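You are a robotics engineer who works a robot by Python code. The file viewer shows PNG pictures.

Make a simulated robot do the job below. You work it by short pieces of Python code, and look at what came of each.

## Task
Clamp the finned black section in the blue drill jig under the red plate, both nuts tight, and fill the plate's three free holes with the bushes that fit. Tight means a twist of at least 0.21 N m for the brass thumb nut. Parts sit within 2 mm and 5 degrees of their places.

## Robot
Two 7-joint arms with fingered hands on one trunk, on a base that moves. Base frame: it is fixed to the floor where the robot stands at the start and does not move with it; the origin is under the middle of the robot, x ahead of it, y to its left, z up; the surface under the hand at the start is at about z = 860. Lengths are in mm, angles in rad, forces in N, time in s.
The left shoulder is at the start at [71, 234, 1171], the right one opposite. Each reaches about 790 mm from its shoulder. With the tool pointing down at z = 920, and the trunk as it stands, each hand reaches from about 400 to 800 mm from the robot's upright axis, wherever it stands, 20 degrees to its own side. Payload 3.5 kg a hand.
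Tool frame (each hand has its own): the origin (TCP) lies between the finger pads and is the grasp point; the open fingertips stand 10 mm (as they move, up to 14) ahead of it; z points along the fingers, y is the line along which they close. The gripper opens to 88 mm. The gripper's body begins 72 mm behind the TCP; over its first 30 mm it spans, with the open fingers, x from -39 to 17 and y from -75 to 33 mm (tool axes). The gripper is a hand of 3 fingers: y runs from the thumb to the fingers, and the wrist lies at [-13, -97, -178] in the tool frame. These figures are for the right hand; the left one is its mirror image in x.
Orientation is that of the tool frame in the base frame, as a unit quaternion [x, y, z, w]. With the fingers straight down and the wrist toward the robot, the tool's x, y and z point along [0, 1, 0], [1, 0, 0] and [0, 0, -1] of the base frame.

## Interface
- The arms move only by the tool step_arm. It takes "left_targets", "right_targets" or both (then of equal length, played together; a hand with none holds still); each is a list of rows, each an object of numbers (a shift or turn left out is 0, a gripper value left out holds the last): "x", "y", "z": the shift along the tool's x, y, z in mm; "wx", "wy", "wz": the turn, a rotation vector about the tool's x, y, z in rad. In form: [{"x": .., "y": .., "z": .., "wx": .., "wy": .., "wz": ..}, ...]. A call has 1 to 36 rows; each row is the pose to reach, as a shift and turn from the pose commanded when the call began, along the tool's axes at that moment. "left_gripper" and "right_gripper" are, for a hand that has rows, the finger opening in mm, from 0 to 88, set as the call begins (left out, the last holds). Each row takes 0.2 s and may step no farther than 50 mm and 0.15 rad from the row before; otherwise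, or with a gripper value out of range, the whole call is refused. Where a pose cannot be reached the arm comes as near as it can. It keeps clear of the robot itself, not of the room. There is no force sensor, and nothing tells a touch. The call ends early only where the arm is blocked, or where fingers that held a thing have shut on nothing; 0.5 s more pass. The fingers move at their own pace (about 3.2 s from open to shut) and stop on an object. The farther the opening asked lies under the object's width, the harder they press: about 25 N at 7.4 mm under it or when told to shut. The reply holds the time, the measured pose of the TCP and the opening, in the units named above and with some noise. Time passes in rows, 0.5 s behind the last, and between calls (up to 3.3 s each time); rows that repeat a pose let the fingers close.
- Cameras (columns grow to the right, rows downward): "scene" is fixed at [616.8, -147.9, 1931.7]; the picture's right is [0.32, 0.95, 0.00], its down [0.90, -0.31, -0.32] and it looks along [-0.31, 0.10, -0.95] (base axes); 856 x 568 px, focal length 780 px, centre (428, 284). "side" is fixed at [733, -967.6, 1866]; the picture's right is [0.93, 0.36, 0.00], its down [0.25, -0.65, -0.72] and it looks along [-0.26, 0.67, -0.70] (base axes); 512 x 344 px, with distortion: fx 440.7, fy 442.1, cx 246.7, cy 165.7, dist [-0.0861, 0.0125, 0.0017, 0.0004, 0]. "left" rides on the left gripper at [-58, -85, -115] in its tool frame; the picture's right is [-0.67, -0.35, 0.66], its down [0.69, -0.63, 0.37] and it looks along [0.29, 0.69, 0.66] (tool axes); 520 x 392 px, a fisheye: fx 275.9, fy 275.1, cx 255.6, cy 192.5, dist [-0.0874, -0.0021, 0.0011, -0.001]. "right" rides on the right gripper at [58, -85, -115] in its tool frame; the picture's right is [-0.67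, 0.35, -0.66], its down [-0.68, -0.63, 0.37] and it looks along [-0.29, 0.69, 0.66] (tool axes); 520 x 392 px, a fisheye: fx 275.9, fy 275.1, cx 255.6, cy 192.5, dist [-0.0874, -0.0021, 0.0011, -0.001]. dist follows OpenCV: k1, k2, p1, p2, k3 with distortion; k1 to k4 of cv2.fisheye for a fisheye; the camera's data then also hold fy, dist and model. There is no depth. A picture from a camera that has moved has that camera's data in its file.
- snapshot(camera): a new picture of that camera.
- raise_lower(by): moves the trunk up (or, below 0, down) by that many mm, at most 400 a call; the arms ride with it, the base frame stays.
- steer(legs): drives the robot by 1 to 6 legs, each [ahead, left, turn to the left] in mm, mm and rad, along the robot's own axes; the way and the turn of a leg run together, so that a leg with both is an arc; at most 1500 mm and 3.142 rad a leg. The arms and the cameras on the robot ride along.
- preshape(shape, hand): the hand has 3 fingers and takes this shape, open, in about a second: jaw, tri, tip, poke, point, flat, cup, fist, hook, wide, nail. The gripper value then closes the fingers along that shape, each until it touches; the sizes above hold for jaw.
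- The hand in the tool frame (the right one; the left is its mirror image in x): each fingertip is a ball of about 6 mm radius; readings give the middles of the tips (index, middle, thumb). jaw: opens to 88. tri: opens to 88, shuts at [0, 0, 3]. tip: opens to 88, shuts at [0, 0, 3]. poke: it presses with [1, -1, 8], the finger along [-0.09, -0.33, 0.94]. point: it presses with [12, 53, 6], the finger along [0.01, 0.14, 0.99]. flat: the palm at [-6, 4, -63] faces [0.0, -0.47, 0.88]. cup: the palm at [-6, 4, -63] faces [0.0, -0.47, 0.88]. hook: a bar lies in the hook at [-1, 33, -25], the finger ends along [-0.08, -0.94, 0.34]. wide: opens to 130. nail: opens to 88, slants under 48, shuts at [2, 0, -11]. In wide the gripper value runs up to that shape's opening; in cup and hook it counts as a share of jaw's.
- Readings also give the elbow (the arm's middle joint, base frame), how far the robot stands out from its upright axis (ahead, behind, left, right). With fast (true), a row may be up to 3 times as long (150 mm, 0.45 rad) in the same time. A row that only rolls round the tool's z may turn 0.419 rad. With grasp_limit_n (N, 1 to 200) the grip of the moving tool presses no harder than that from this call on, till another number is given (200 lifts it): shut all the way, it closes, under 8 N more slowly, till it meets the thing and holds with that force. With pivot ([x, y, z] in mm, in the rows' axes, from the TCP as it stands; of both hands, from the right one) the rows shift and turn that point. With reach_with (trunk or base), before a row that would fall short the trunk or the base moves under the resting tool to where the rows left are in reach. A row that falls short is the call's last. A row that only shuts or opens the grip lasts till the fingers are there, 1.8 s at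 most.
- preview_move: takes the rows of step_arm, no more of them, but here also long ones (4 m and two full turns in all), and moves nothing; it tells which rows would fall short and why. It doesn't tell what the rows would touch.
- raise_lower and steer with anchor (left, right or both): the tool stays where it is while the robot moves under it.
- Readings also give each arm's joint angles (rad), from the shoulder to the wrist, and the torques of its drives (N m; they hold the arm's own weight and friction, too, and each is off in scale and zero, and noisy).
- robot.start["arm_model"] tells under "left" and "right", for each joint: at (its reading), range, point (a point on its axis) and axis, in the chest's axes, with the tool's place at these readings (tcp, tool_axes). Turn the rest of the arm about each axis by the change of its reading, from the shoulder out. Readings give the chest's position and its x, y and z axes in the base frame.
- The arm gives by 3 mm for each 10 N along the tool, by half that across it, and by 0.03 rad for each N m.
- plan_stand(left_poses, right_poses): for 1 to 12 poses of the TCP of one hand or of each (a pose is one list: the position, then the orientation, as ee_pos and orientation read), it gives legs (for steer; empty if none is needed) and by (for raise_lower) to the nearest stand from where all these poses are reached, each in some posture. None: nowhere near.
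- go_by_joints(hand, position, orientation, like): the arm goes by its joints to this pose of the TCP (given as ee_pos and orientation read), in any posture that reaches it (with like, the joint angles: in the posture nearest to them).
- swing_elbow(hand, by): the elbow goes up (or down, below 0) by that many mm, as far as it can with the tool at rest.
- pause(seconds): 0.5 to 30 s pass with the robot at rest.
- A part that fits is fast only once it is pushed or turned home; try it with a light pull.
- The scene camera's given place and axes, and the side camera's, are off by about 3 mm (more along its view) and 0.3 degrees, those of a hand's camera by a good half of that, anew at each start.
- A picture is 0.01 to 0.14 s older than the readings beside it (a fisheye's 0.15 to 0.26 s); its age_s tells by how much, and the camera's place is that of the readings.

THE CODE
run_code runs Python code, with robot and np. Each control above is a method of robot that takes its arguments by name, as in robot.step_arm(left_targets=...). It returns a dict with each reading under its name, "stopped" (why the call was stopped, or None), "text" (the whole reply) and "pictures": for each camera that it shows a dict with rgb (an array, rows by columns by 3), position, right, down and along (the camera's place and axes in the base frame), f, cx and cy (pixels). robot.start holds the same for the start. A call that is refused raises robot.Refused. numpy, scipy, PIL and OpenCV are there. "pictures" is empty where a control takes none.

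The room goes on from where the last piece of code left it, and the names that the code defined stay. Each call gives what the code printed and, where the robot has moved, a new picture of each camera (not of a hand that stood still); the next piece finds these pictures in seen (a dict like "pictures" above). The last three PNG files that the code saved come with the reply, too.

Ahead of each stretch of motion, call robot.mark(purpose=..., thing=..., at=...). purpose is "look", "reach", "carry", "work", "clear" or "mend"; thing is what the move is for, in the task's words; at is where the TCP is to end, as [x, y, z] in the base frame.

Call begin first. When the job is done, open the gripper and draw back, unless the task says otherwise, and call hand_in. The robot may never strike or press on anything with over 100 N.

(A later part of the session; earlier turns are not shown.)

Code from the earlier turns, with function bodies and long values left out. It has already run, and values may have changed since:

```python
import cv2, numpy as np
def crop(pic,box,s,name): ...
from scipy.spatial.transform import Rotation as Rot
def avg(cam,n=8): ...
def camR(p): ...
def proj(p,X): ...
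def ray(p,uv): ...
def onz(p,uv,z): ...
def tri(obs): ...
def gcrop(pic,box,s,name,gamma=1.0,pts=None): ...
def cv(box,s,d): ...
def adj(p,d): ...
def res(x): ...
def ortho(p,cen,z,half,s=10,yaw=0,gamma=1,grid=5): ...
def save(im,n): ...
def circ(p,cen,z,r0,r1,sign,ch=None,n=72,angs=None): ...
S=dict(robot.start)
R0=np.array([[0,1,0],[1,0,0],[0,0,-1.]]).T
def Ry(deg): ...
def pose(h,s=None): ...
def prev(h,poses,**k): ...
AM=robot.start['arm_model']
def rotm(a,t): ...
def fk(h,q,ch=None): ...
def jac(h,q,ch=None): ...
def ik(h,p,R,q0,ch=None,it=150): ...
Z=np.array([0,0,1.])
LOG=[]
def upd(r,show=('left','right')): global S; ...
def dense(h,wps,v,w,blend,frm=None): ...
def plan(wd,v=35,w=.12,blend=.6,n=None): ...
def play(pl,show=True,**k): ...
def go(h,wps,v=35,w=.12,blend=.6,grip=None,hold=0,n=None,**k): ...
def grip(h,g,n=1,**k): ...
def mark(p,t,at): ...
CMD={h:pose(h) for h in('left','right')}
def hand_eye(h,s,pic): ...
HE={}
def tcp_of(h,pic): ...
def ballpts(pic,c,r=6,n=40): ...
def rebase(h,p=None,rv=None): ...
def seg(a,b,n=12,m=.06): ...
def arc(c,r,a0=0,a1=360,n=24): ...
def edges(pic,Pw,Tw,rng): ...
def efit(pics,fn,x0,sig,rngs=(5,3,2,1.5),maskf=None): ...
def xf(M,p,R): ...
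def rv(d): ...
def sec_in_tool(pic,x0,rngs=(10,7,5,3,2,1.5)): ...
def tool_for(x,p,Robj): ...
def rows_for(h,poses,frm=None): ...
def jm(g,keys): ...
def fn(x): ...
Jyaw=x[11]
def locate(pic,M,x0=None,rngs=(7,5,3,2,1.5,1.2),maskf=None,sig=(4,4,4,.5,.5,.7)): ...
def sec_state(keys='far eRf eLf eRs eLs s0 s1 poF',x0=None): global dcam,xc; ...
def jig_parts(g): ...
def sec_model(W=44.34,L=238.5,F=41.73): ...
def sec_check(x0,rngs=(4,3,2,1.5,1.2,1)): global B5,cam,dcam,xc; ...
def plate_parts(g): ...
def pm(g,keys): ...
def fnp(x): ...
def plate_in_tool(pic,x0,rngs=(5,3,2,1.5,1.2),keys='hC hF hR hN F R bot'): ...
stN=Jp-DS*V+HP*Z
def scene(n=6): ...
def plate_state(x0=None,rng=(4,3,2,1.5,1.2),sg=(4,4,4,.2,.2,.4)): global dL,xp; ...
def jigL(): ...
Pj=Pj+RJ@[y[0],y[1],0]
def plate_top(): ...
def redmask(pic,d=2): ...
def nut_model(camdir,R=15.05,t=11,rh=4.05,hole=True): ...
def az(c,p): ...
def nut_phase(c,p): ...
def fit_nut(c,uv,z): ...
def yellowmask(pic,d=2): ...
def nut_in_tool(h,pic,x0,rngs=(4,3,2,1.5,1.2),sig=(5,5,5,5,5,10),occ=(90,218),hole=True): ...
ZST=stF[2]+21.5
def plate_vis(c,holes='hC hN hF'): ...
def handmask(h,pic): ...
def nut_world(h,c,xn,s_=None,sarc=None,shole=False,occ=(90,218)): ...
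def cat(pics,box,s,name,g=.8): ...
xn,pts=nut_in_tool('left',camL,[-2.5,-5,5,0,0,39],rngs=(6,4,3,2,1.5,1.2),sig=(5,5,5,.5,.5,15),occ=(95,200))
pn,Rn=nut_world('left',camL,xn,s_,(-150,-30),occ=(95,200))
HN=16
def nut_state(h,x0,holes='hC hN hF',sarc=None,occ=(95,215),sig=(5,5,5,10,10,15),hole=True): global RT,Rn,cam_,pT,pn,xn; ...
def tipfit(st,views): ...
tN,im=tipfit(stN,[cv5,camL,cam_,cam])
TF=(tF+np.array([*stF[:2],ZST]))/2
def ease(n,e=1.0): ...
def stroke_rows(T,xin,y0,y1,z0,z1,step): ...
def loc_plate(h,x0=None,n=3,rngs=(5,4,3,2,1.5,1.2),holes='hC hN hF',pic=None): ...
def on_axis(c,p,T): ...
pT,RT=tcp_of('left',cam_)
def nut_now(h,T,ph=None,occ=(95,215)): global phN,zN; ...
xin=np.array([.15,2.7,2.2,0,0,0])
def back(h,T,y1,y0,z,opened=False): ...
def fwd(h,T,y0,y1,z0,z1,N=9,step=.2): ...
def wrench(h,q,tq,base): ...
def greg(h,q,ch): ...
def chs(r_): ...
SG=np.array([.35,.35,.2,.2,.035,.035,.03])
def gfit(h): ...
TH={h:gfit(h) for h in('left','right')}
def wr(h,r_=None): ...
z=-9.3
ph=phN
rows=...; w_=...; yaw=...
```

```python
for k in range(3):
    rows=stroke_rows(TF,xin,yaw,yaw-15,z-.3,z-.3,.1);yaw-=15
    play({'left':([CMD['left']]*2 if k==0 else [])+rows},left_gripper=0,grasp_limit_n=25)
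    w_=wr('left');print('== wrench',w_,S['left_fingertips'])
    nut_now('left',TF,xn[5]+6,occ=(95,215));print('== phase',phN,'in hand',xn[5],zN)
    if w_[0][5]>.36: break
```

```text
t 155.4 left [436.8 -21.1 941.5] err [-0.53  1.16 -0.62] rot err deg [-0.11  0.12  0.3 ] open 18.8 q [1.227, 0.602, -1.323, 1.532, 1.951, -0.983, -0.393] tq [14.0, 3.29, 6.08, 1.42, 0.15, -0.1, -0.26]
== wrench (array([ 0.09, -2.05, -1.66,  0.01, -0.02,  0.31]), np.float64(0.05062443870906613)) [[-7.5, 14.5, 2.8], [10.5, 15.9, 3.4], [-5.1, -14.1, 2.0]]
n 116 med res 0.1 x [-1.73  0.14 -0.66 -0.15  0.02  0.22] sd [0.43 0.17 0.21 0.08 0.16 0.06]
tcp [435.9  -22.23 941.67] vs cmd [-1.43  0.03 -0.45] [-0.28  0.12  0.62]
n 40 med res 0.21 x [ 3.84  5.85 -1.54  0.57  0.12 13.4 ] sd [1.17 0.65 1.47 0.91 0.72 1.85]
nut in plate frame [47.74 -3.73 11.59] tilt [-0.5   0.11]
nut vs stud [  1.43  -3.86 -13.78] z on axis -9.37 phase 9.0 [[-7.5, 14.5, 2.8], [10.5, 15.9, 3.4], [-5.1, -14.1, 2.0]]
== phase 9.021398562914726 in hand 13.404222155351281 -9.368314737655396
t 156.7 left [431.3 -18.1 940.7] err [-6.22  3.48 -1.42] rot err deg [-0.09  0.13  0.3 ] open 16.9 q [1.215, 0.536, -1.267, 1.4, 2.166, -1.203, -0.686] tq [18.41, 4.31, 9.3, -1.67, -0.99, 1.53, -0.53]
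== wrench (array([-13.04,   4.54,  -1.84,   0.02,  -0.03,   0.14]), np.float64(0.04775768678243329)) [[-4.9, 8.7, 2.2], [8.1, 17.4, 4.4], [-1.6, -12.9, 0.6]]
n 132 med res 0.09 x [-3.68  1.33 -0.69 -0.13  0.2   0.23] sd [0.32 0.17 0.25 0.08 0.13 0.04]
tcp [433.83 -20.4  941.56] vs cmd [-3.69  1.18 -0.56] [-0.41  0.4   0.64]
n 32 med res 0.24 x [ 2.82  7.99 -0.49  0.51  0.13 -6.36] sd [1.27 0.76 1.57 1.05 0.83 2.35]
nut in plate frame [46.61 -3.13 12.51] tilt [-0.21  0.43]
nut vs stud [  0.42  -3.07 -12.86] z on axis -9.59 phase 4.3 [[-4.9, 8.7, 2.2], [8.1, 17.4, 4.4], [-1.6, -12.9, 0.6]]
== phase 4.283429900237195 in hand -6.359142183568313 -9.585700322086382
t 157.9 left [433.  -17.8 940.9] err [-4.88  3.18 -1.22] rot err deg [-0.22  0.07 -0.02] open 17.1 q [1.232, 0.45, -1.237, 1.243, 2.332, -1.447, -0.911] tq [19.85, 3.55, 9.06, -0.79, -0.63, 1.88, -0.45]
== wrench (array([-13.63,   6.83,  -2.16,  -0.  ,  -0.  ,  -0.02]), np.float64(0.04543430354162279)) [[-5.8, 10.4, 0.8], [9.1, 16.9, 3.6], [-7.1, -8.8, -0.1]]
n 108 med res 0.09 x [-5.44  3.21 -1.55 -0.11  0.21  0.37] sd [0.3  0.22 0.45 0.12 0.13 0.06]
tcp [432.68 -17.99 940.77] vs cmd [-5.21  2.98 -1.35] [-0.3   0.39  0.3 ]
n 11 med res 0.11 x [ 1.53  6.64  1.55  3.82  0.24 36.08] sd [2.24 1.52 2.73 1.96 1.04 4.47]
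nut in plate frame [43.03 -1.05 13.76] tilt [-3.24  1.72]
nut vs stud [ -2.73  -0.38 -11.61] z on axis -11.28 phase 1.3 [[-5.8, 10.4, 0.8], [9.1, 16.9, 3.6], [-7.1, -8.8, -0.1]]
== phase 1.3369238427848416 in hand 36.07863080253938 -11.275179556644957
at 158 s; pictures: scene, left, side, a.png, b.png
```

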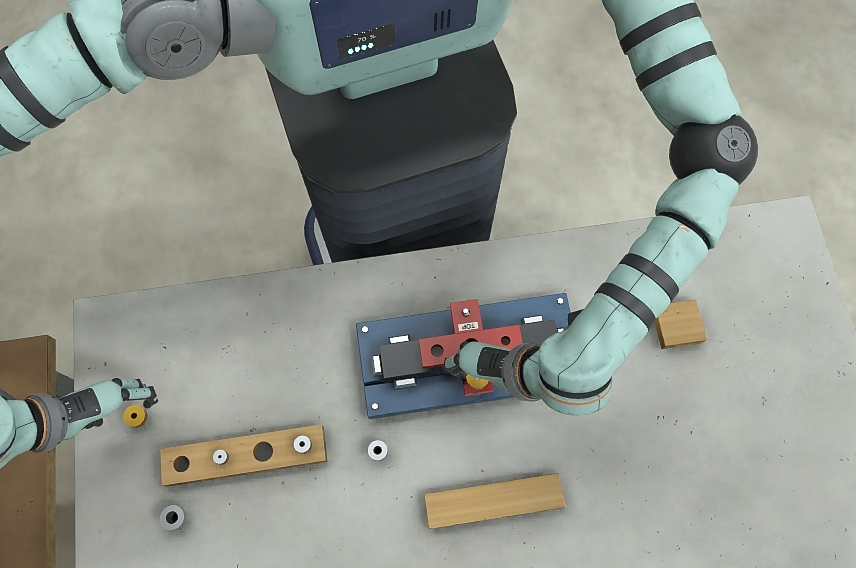

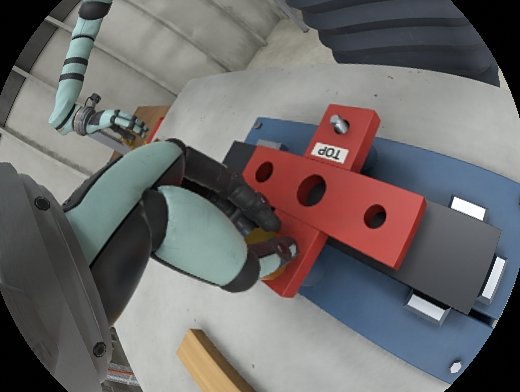

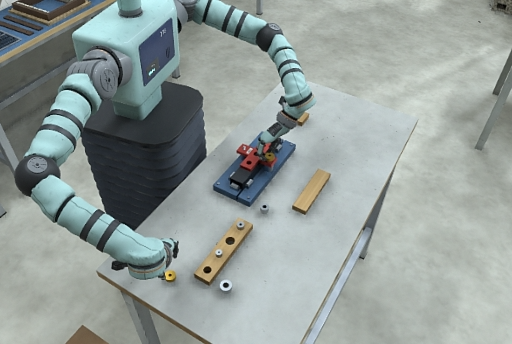

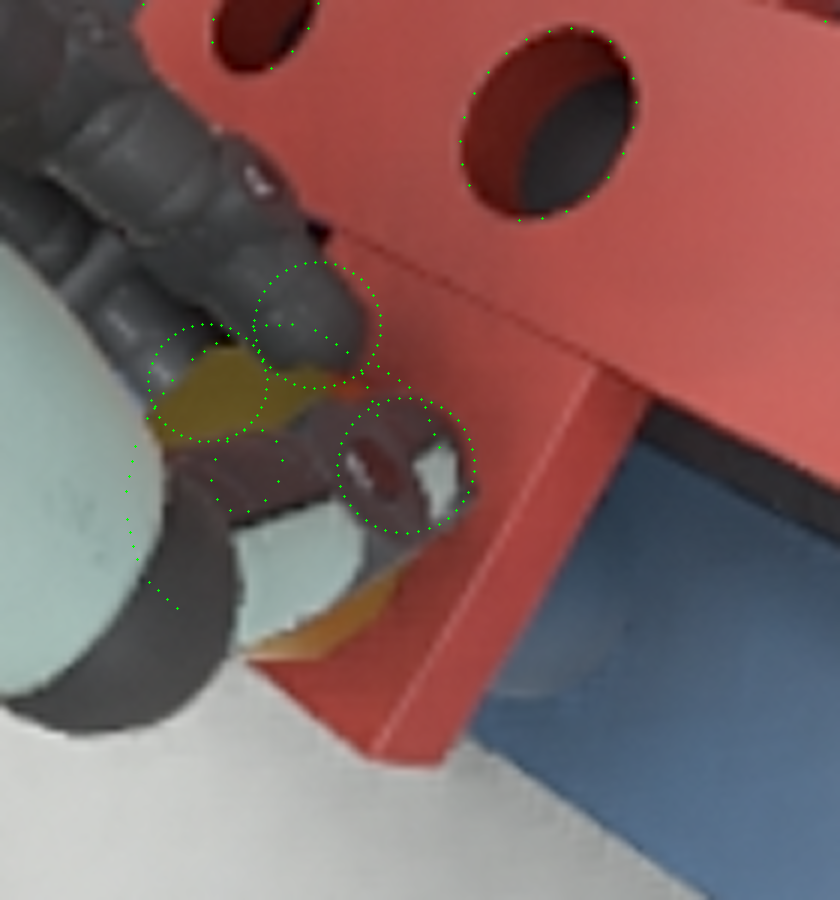

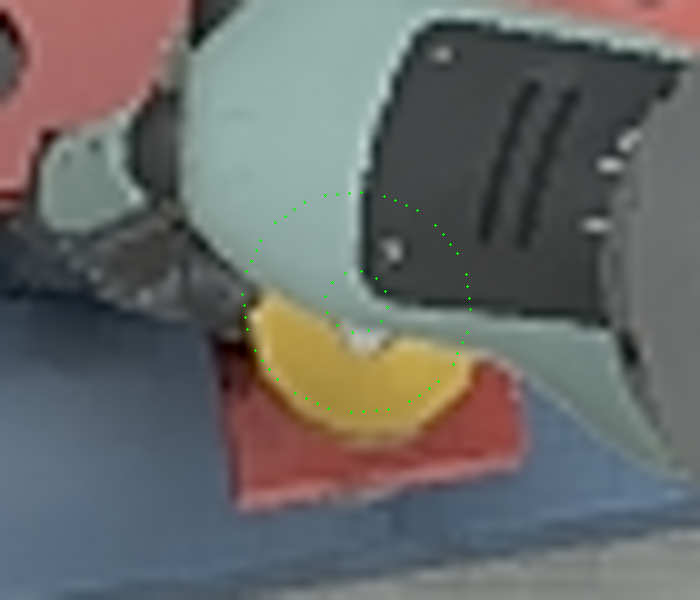

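```python
p0,R0c=CMD['left'];Lpark=np.array([430,270,1040.])
mark('clear','brass thumb nut',Lpark)
grip('left',46,1)
nut_now('left',TF,(4-yaw)%30,occ=(95,200));print('== far nut phase',phN,zN,wr('left'))
HE['right']=(np.array([55.95,-82.8,-115]),HE['right'][1])
Rr_=avg('right',4)[0];p,R=tcp_of('right',Rr_);Rb=R@R0.T
x0=np.r_[Rb.T@(np.array([327.7,-474.8,879])-p),0,0,(-10.2-100)%30]
x0[:3]=Rb.T@(onz(Rr_,(201.2,258),p[2]-43)[0]-p)
xr,pts=nut_in_tool('right',Rr_,x0,sig=(5,5,5,.3,.3,10),occ=(150,185));print(p,p+Rb@xr[:3],S['right_ee_pos'],np.degrees(Rot.from_matrix(R@CMD['right'][1].T).as_rotvec()))
gcrop(Rr_,(165,225,235,290),10,'c.png',.8,pts)
```

```text
t 159.6 left [438.3 -19.3 940. ] err [ 0.42  1.68 -2.12] rot err deg [-0.11  0.03  0.2 ] open 46.3 q [1.237, 0.449, -1.236, 1.239, 2.33, -1.445, -0.909] tq [14.86, 2.27, 5.23, 1.67, 0.38, 0.2, 0.01]
[[-5.0, 28.8, 2.6], [9.3, 29.0, 2.9], [-0.8, -30.8, 1.9]]
n 116 med res 0.1 x [-1.09  1.03 -0.2   0.    0.03 -0.04] sd [0.26 0.22 0.41 0.11 0.12 0.06]
tcp [436.66 -19.94 941.92] vs cmd [-1.22  1.03 -0.2 ] [-0.18  0.22  0.21]
n 48 med res 0.09 x [ 1.44  4.96  1.33  0.32 -0.09 10.86] sd [0.37 0.23 0.5  0.46 0.51 1.35]
nut in plate frame [45.8  -1.49 14.7 ] tilt [-0.07  0.43]
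nut vs stud [ -0.08  -1.31 -10.67] z on axis -9.25 phase 6.1 [[-5.0, 28.8, 2.6], [9.3, 29.0, 2.9], [-0.8, -30.8, 1.9]]
== far nut phase 6.072695742919109 -9.252215653448275 (array([-0.03,  0.22, -0.04, -0.01,  0.  , -0.02]), np.float64(0.0453157971864102))
n 70 med res 0.01 x [ -0.09  -0.67 -42.83  -0.05  -0.04  10.13] sd [0.19 0.12 0.37 0.26 0.26 1.05]
[ 326.25 -476.32  921.37] [ 327.51 -476.16  878.56] [327.5, -472.3, 920.2] [ 0.19 -0.78 -0.22]
at 160 s; pictures: scene, left, side, a.png, b.png, c.png
```

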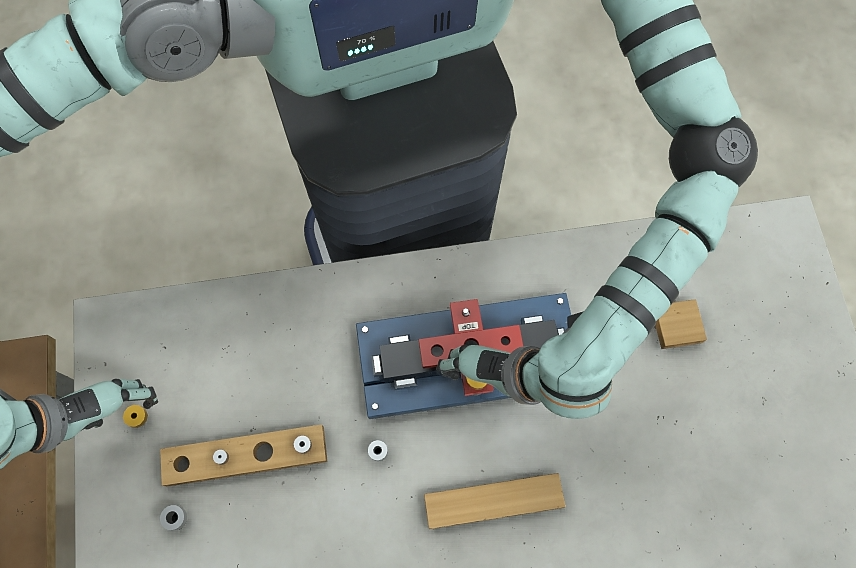

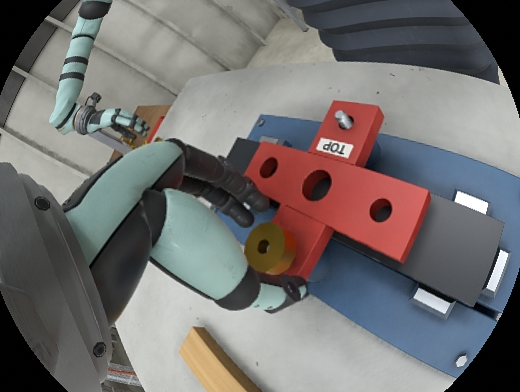

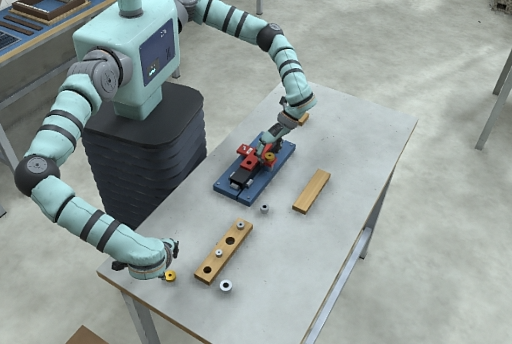

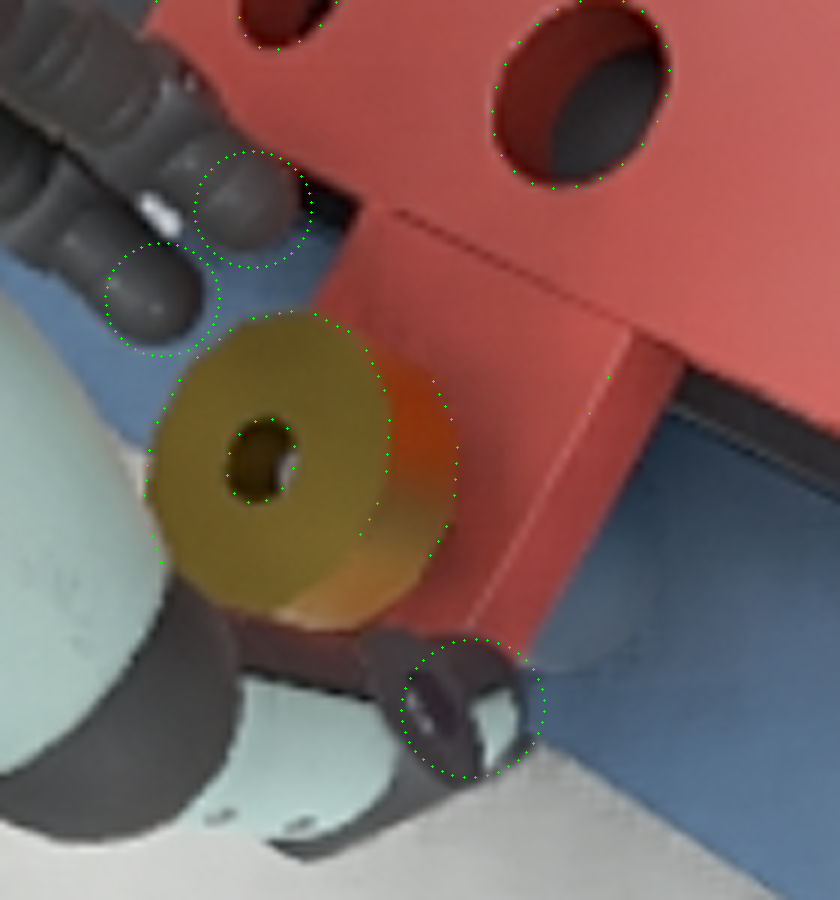

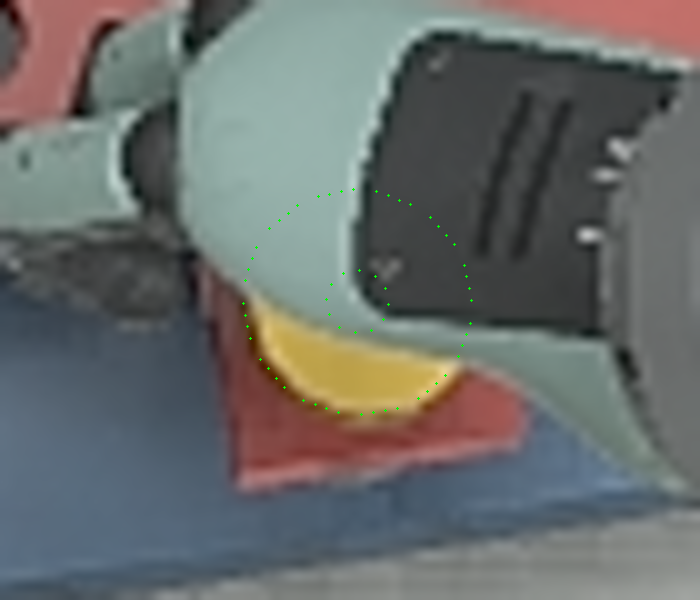

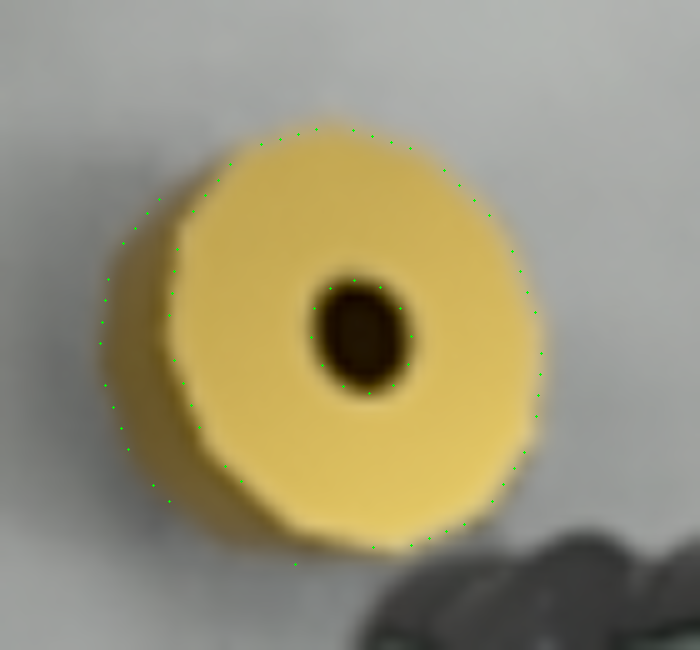

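```python
phF=phN;xinL=xin.copy()
N2=p+Rb@xr[:3];CMD['right']=(p,rv([.2,-.7,-.15])@CMD['right'][1])
xin=np.array([.3,-2.7,2.0,0,0,0])
G2,Rg=tool_for(xin,N2,rv([0,0,96]))
p0,R0c=CMD['left'];Lpark=np.array([450,200,990.])
pl=plan({'left':[(p0+15*Z,R0c,10),(p0+45*Z,R0c),(Lpark,Ry(-100))],'right':[(G2+15*Z,Rg),(G2,Rg,10)]},v=30,blend=.7)
mark('reach','brass thumb nut',G2)
play(pl,right_gripper=41)
Rr_=avg('right',4)[0];p,R=tcp_of('right',Rr_)
xr,pts=nut_in_tool('right',Rr_,[*xin[:3],0,0,14],sig=(5,5,5,.5,.5,10),occ=(95,200));print(S['right_fingertips'])
gcrop(Rr_,(151,170,291,320),6,'a.png',.8,np.vstack([pts]+[ballpts(Rr_,p+R@np.array(t)) for t in S['right_fingertips']]))
s_=scene(8);SF1=s_
save(ortho(s_,Pj,Pj[2],(75,85),s=7,yaw=np.radians(Jyaw),grid=10),'b.png')
```

```text
t 163.3 left [450.1 202.3 988. ] err [ 0.1  2.3 -2. ] rot err deg [-0.01 -0.11  0.02] open 45.9 q [1.073, 1.119, -1.129, 1.618, 2.421, -1.328, -0.85] tq [12.76, 5.12, 5.73, 1.05, 0.36, 0.19, 0.05]
t 163.3 right [ 325.7 -472.4  875.1] err [ 0.84  4.34 -1.46] rot err deg [0.   0.   0.07] open 40.6 q [0.281, 1.382, -0.656, 1.351, 2.597, -1.534, -1.511] tq [5.47, 15.92, 5.03, 0.48, 0.24, 0.06, 0.03]
n 59 med res 0.1 x [-0.19 -2.6   2.5  -0.7  -0.17 14.5 ] sd [0.24 0.14 0.33 0.39 0.37 1.09]
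[[5.2, 25.6, 3.2], [-8.5, 26.4, 2.6], [-0.3, -26.6, 1.9]]
at 163 s; pictures: scene, right, left, side, a.png, b.png
```

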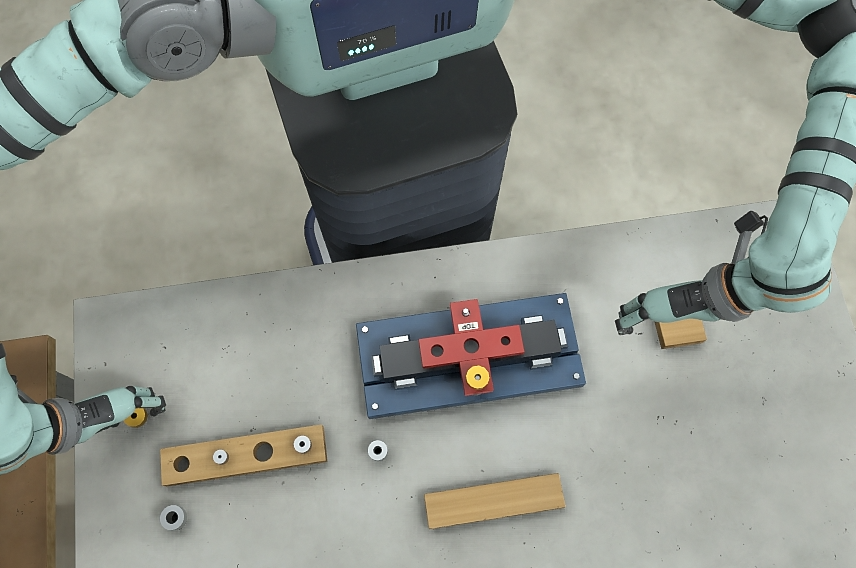

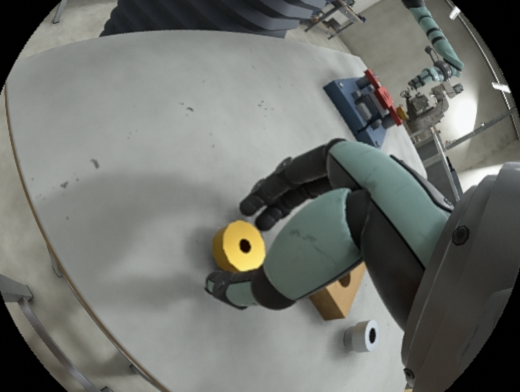

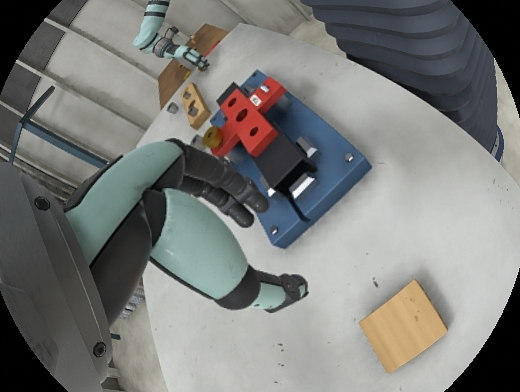

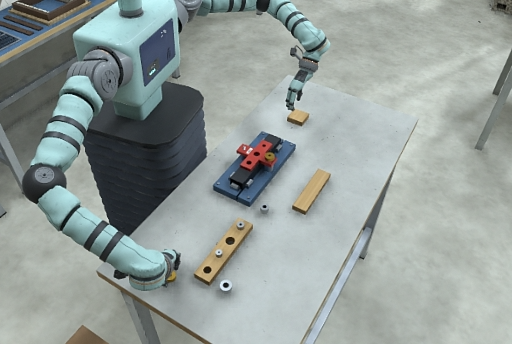

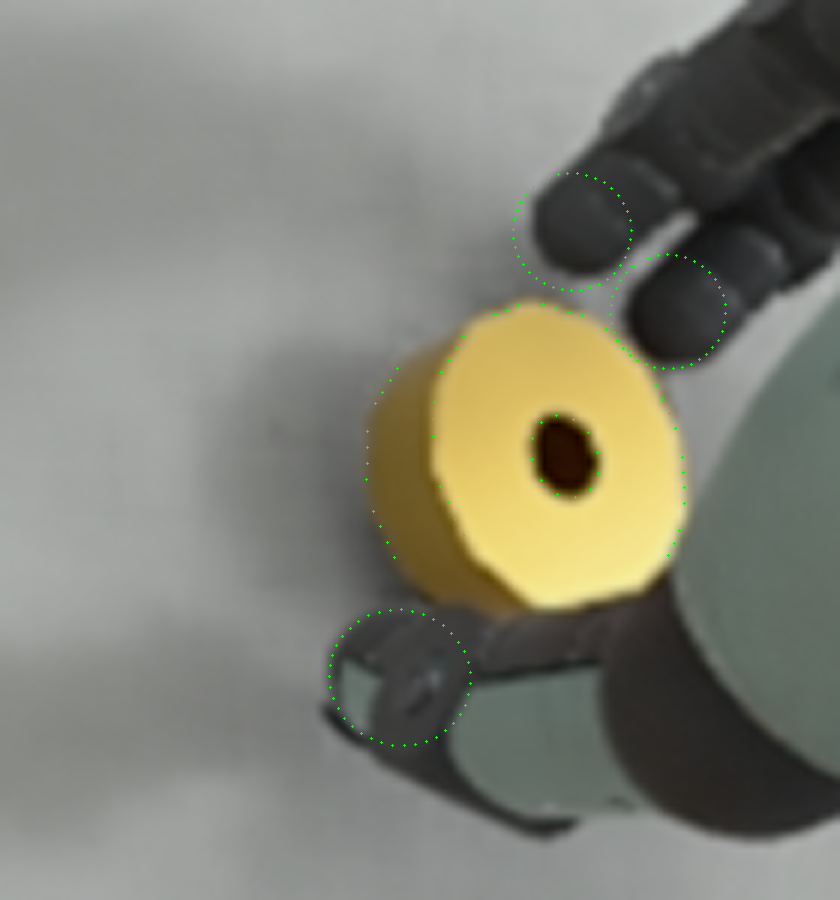

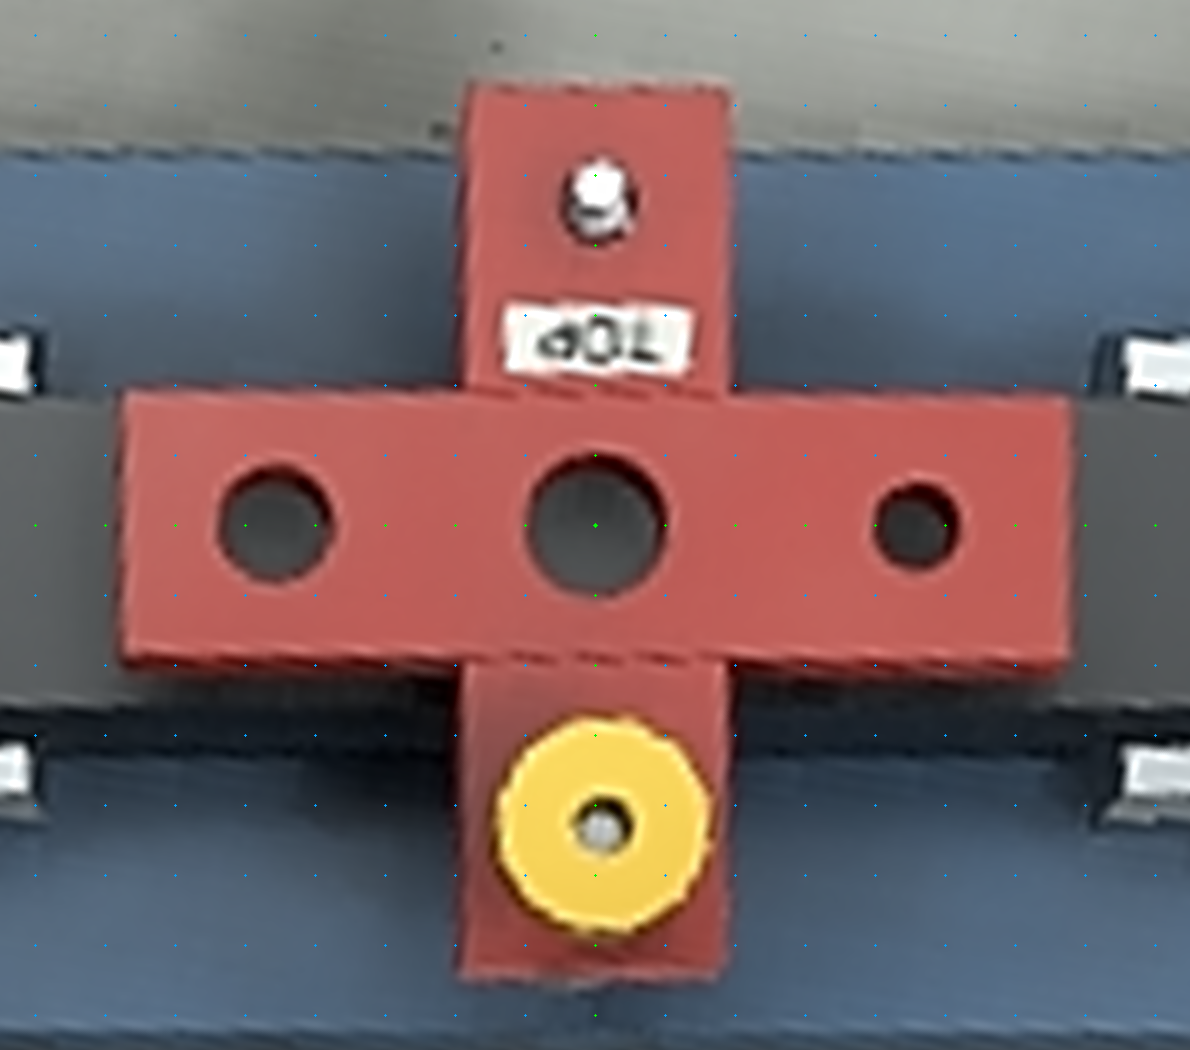

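```python
grip('right',0,1,grasp_limit_n=7)
Rr_=avg('right',4)[0]
xn,pts=nut_in_tool('right',Rr_,xr,sig=(5,5,5,5,5,10),occ=(95,215))
TN=(tN+np.array([*stN[:2],ZST]))/2;Y0=170
xin=np.array([*xn[:3],0,0,0]);pe,Re=tool_for(xin,TN+(HN+4)*Z,rv([0,0,Y0]))
p0,R0c=CMD['right'];p0=p0+np.array([.2,4.5,0]);CMD['right']=(p0,R0c)
pl=plan({'right':[(p0+15*Z,R0c,10),(p0+np.array([0,40,95]),Ry(102)),(pe+np.array([0,-25,20]),Ry(165)),(pe+8*Z,Re,15),(pe,Re,6)]},v=34,w=.13,blend=.8)
t=prev('right',pl['right']+stroke_rows(TN,xin,170,0,-4,-4.6,.25))['text'];print(len(pl['right']),t)
if 'every row' in t and abs(xn[1]+2.7)<2:
    mark('carry','brass thumb nut',pe-8*Z)
    pl['right'].append(pl['right'][-1]);play(pl);print(S['right_fingertips'])
    nut_state('right',xn);print('nut vs stud',pn-TN-HN*Z,'by grip',pT+RT@R0.T@xin[:3]-TN-HN*Z)
    gcrop(cam_,(0,100,330,392),3,'c.png',.8,cam_['pts'])
```

```text
t 165.0 right [ 326.  -472.1  875.2] err [ 1.14  4.64 -1.36] rot err deg [0.   0.   0.07] open 24.2 q [0.281, 1.382, -0.656, 1.351, 2.597, -1.532, -1.511] tq [4.96, 16.31, 5.23, 0.52, 0.37, -0.02, 0.04]
[[4.7, 14.7, 3.4], [-9.8, 16.2, 2.7], [0.4, -18.8, 2.2]]
n 52 med res 0.11 x [-0.86 -2.83  1.76 -0.2  -0.16 18.54] sd [0.34 0.2  0.48 0.49 0.63 1.37]
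Traceback (most recent call last):
  File "code66", line 9, in <module>
    t=prev('right',pl['right']+stroke_rows(TN,xin,170,0,-4,-4.6,.25))['text'];print(len(pl['right']),t)
      ~~~~^^^^^^^^^^^^^^^^^^^^^^^^^^^^^^^^^^^^^^^^^^^^^^^^^^^^^^^^^^^
  File "code6", line 16, in prev
    r=robot.preview_move(**{h+'_targets':rows_for(h,poses)},**k);return r
Refused: the rows must be a list of 1 to 36 entries
at 165 s; pictures: scene, right, side
```

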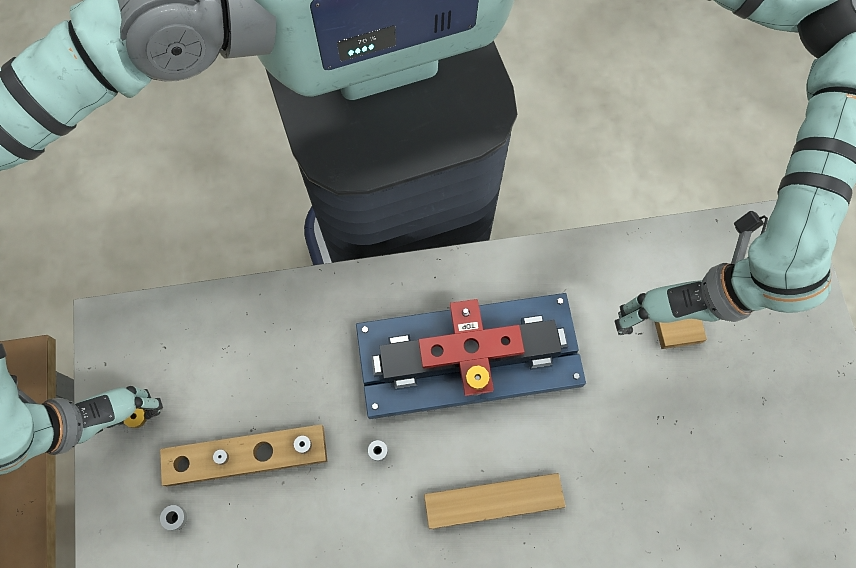

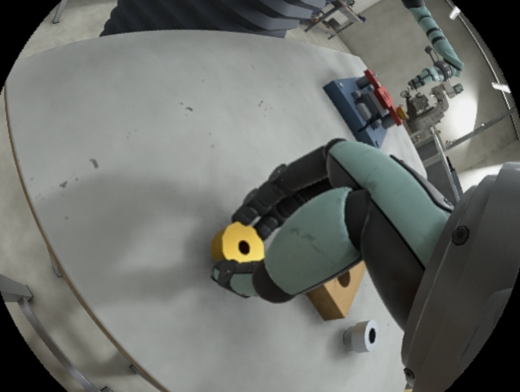

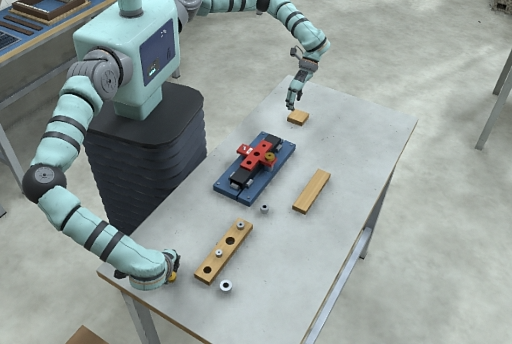

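```python
t=prev('right',pl['right'][::2]+stroke_rows(TN,xin,170,0,-4,-4.6,.25))['text'];print(len(pl['right']),t)
if 'every row' in t:
    mark('carry','brass thumb nut',pe-8*Z)
    pl['right'].append(pl['right'][-1]);play(pl);print(S['right_fingertips'])
    nut_state('right',xn);print('nut vs stud',pn-TN-HN*Z,'by grip',pT+RT@R0.T@xin[:3]-TN-HN*Z)
    gcrop(cam_,(0,100,330,392),3,'c.png',.8,cam_['pts'])
```

```text
24 every row is in reach
right fingertips at the last pose, as now bent (base frame): [[368.0, 1.0, 943.0], [370.0, -13.0, 943.0], [334.0, -4.0, 944.0]]
t 170.8 right [351.3  -8.5 955. ] err [ 2.56  0.5  -1.23] rot err deg [-0.35 -0.29  0.02] open 23.8 q [1.18, 0.408, -1.164, 1.463, 2.508, -2.053, -1.021] tq [10.92, 2.47, 5.6, 1.38, 0.44, 0.12, 0.03]
[[5.0, 15.7, 2.9], [-9.8, 16.2, 2.7], [1.6, -18.5, 2.2]]
n 102 med res 0.1 x [ 1.23  0.38 -1.05 -0.1  -0.1  -0.01] sd [0.65 0.33 0.31 0.13 0.24 0.07]
tcp [350.18  -8.81 954.93] vs cmd [ 1.45  0.19 -1.3 ] [-0.36 -0.38 -0.09]
n 52 med res 0.18 x [-0.53 -2.37  2.07 -0.31  1.81 20.5 ] sd [0.43 0.24 0.56 0.61 0.73 1.64]
nut in plate frame [-44.7   -0.2   28.43] tilt [-2.25 -0.03]
nut vs stud [ 1.04 -0.2   3.  ] by grip [1.44 0.2  2.69]
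at 171 s; pictures: scene, right, side, a.png, b.png, c.png
```

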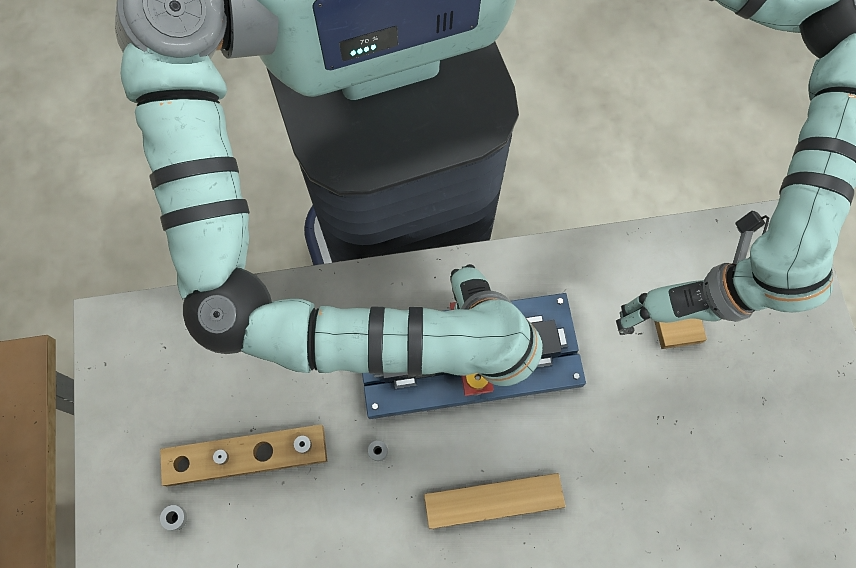

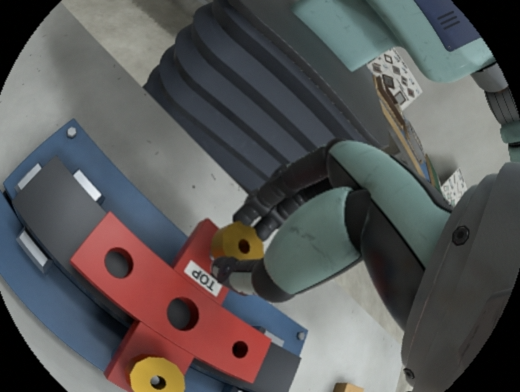

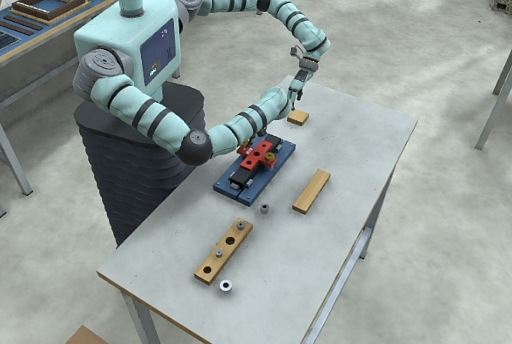

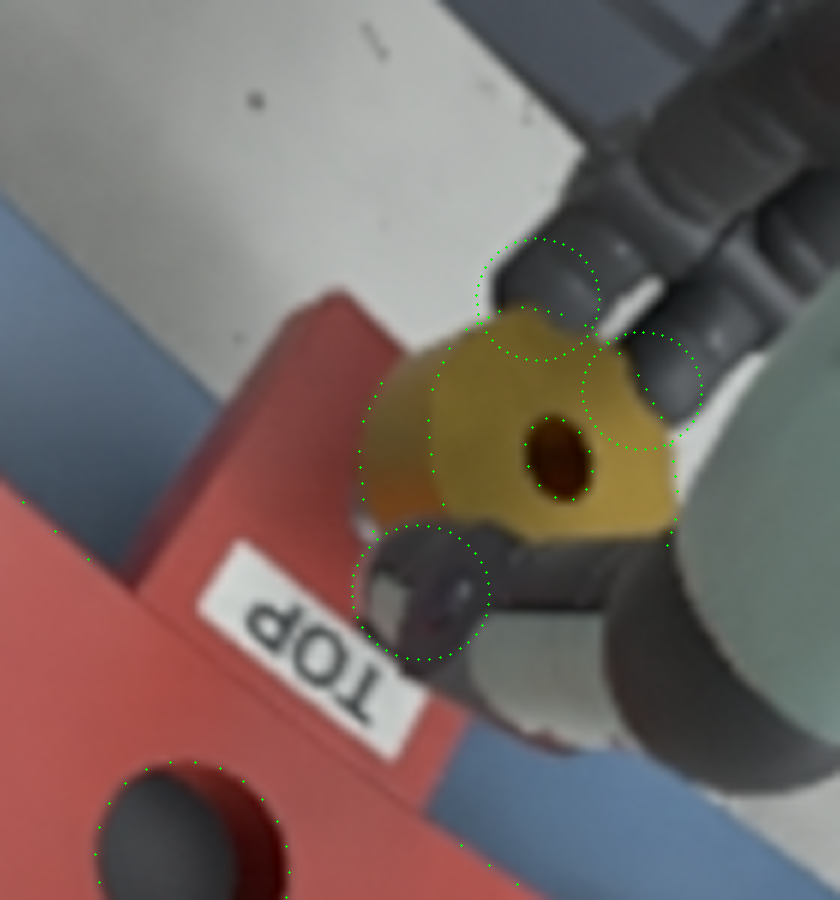

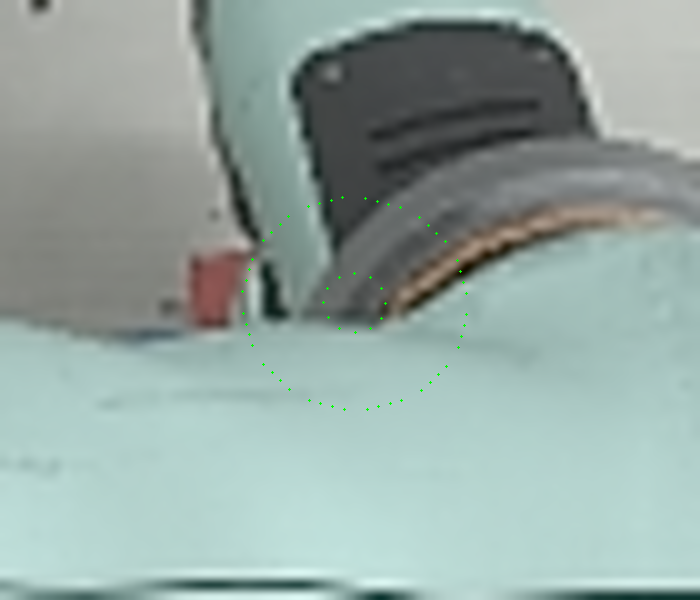

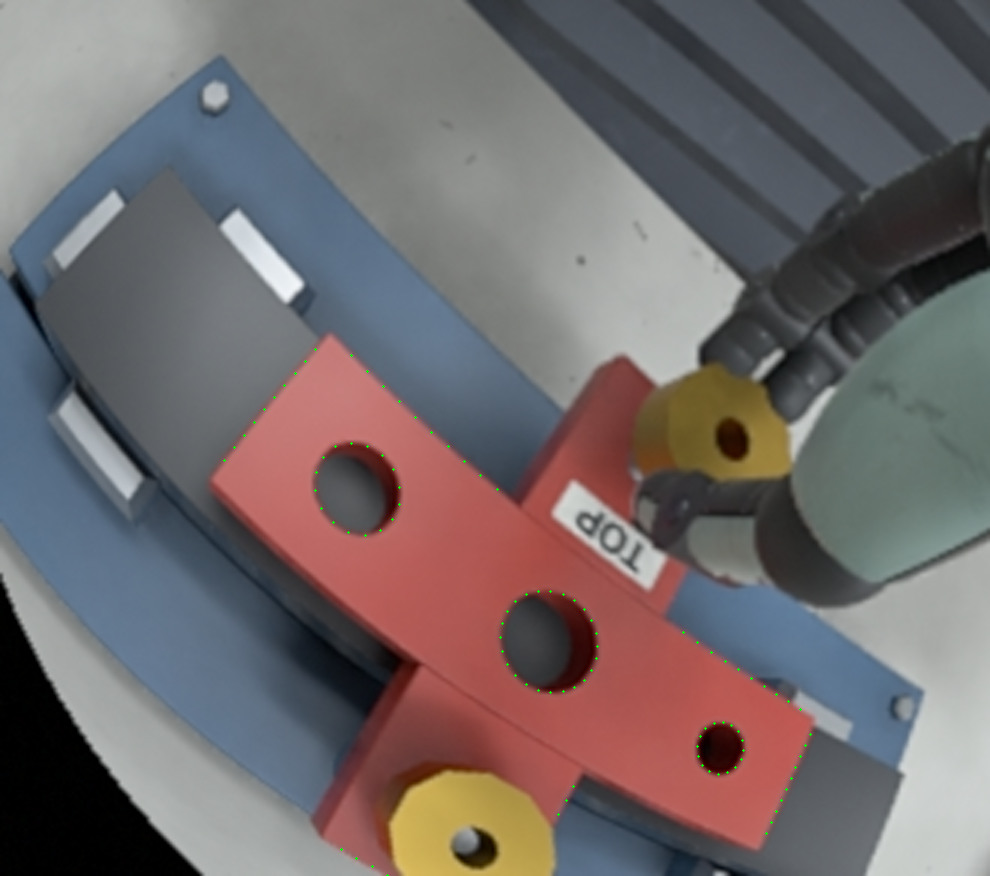

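```python
xin=np.array([-.6,-2.5,1.85,0,.8,0])
CMD['right']=(pT,rv([-.3,-.3,0])@CMD['right'][1])
go('right',[(*tool_for(xin,TN+(HN+2)*Z,rv([0,0,170])),1.0),tool_for(xin,TN+(HN-4.2)*Z,rv([0,0,170]))],v=1.8,blend=.3,hold=1);print(S['right_fingertips'])
TH['right']=gfit('right');print(wr('right'))
nut_state('right',xn);print('nut vs stud',pn-TN-HN*Z,'by grip',pT+RT@R0.T@xin[:3]-TN-HN*Z,on_axis(cam_,pn,TN))
```

```text
t 172.5 right [349.6  -9.4 948.8] err [ 0.58 -0.68  0.85] rot err deg [ 0.12  0.33 -0.07] open 23.1 q [1.166, 0.4, -1.162, 1.438, 2.515, -2.056, -1.042] tq [10.92, 3.02, 5.69, 1.6, 0.31, 0.17, 0.02]
[[5.8, 15.0, 3.7], [-9.8, 16.2, 2.7], [-2.1, -19.4, 2.4]]
right 53 res [0.29 0.39 0.08 0.14 0.03 0.04 0.02]
(array([-0.47, -0.47,  0.24, -0.  , -0.02,  0.02]), np.float64(0.04183811478495681))
n 99 med res 0.1 x [-0.3  -0.17  1.98 -0.31 -0.16  0.07] sd [0.68 0.32 0.33 0.13 0.27 0.07]
tcp [348.96  -9.58 949.34] vs cmd [-0.06 -0.87  1.39] [-0.05  0.08 -0.05]
n 50 med res 0.11 x [ 0.26 -3.65  0.59 -0.45  0.7  19.26] sd [0.39 0.22 0.52 0.53 0.69 1.51]
nut in plate frame [-46.54   0.08  21.37] tilt [ 0.18 -0.39]
nut vs stud [-0.72  0.42 -4.06] by grip [-0.06 -0.87 -2.81] [-0.16 -0.15 -3.18]
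at 173 s; pictures: scene, right, side, a.png, b.png
```

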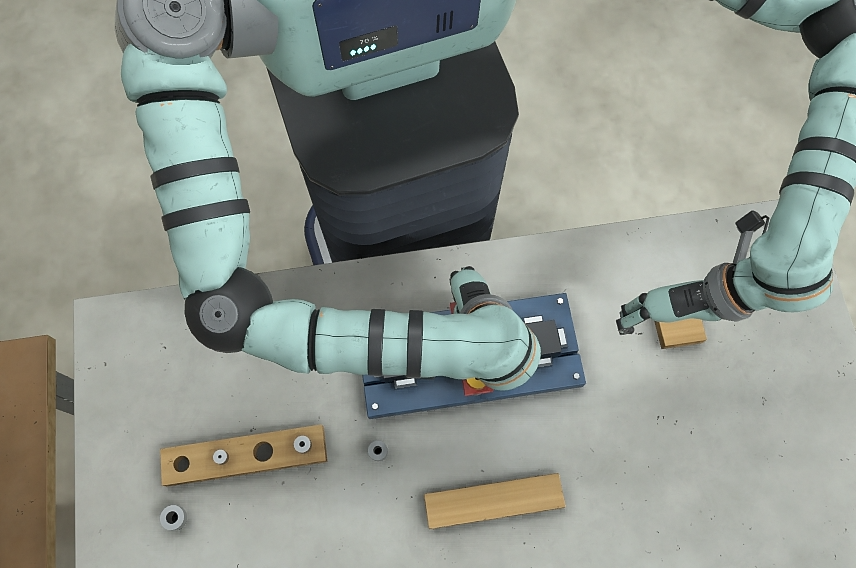

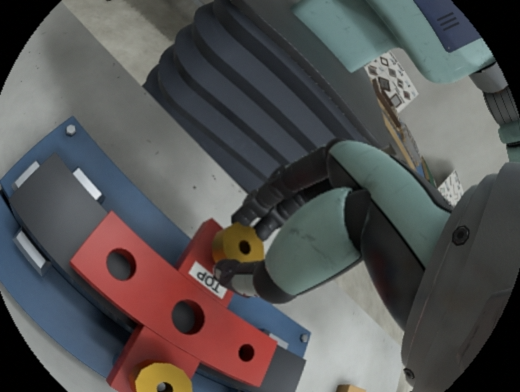

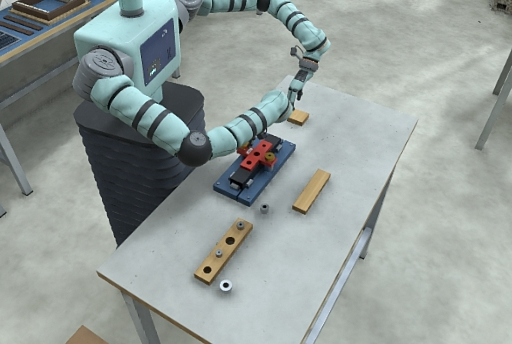

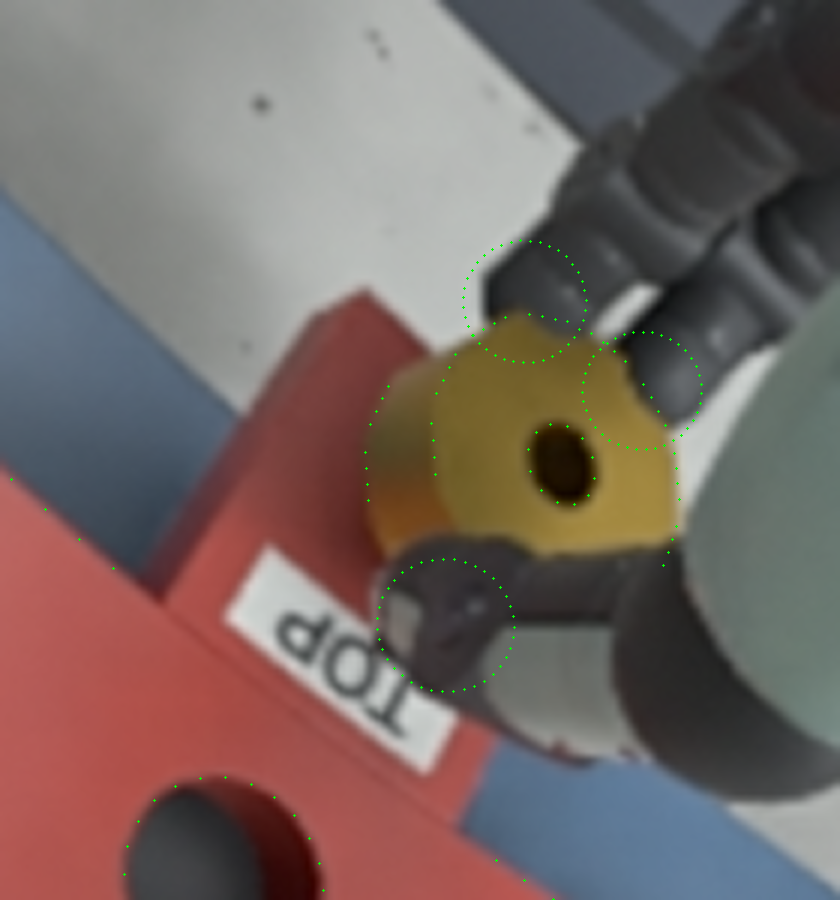

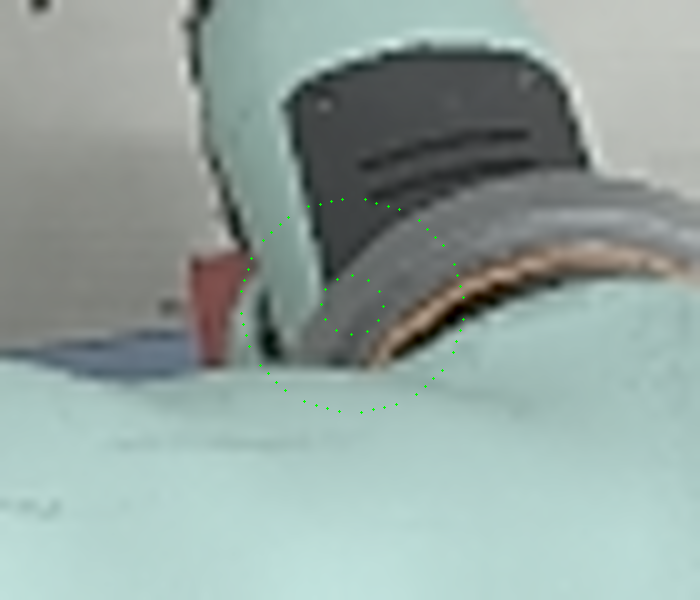

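```python
CMD['right']=(CMD['right'][0]+np.array([-.05,-.7,1.3]),CMD['right'][1])
xin=np.array([-.3,-2.7,1.6,0,0,0])
rows=stroke_rows(TN,xin,170,0,-4.9,-5.6,.16)
mark('work','brass thumb nut',rows[-1][0])
play({'right':[tool_for(xin,TN+(HN+zz)*Z,rv([0,0,170])) for zz in(-4.1,-4.9)]+rows});print(S['right_fingertips'],wr('right'))
nut_state('right',xn);print('nut vs stud',pn-TN-HN*Z,on_axis(cam_,pn,TN))
```

```text
t 177.4 right [350.6  -3.6 946.6] err [ 0.23  0.06 -0.19] rot err deg [ 0.49  0.32 -0.32] open 22.2 q [0.522, 0.199, -0.925, 2.131, 0.888, -2.463, 2.025] tq [5.23, -0.59, 2.94, 2.89, -0.65, -0.85, -0.02]
[[5.8, 15.0, 3.7], [-9.8, 16.2, 2.7], [1.0, -18.9, 2.5]] (array([-1.59,  3.34,  2.47,  0.03,  0.02,  0.07]), np.float64(0.056357297937751905))
n 46 med res 0.01 x [ 0.74 -0.53  0.43 -0.15 -0.04  0.29] sd [0.46 1.33 0.95 0.3  0.23 0.33]
tcp [351.49  -4.08 947.43] vs cmd [ 1.12 -0.42  0.64] [0.26 0.35 0.08]
n 48 med res 0.16 x [-1.86 -1.95  2.63 -1.66  1.96 19.38] sd [0.45 0.26 0.64 0.59 0.9  1.54]
nut in plate frame [-46.23   0.04  21.51] tilt [2.02 1.8 ]
nut vs stud [-0.43  0.32 -3.92] [ 0.01  0.01 -4.54]
at 177 s; pictures: scene, right, side, a.png, b.png
```

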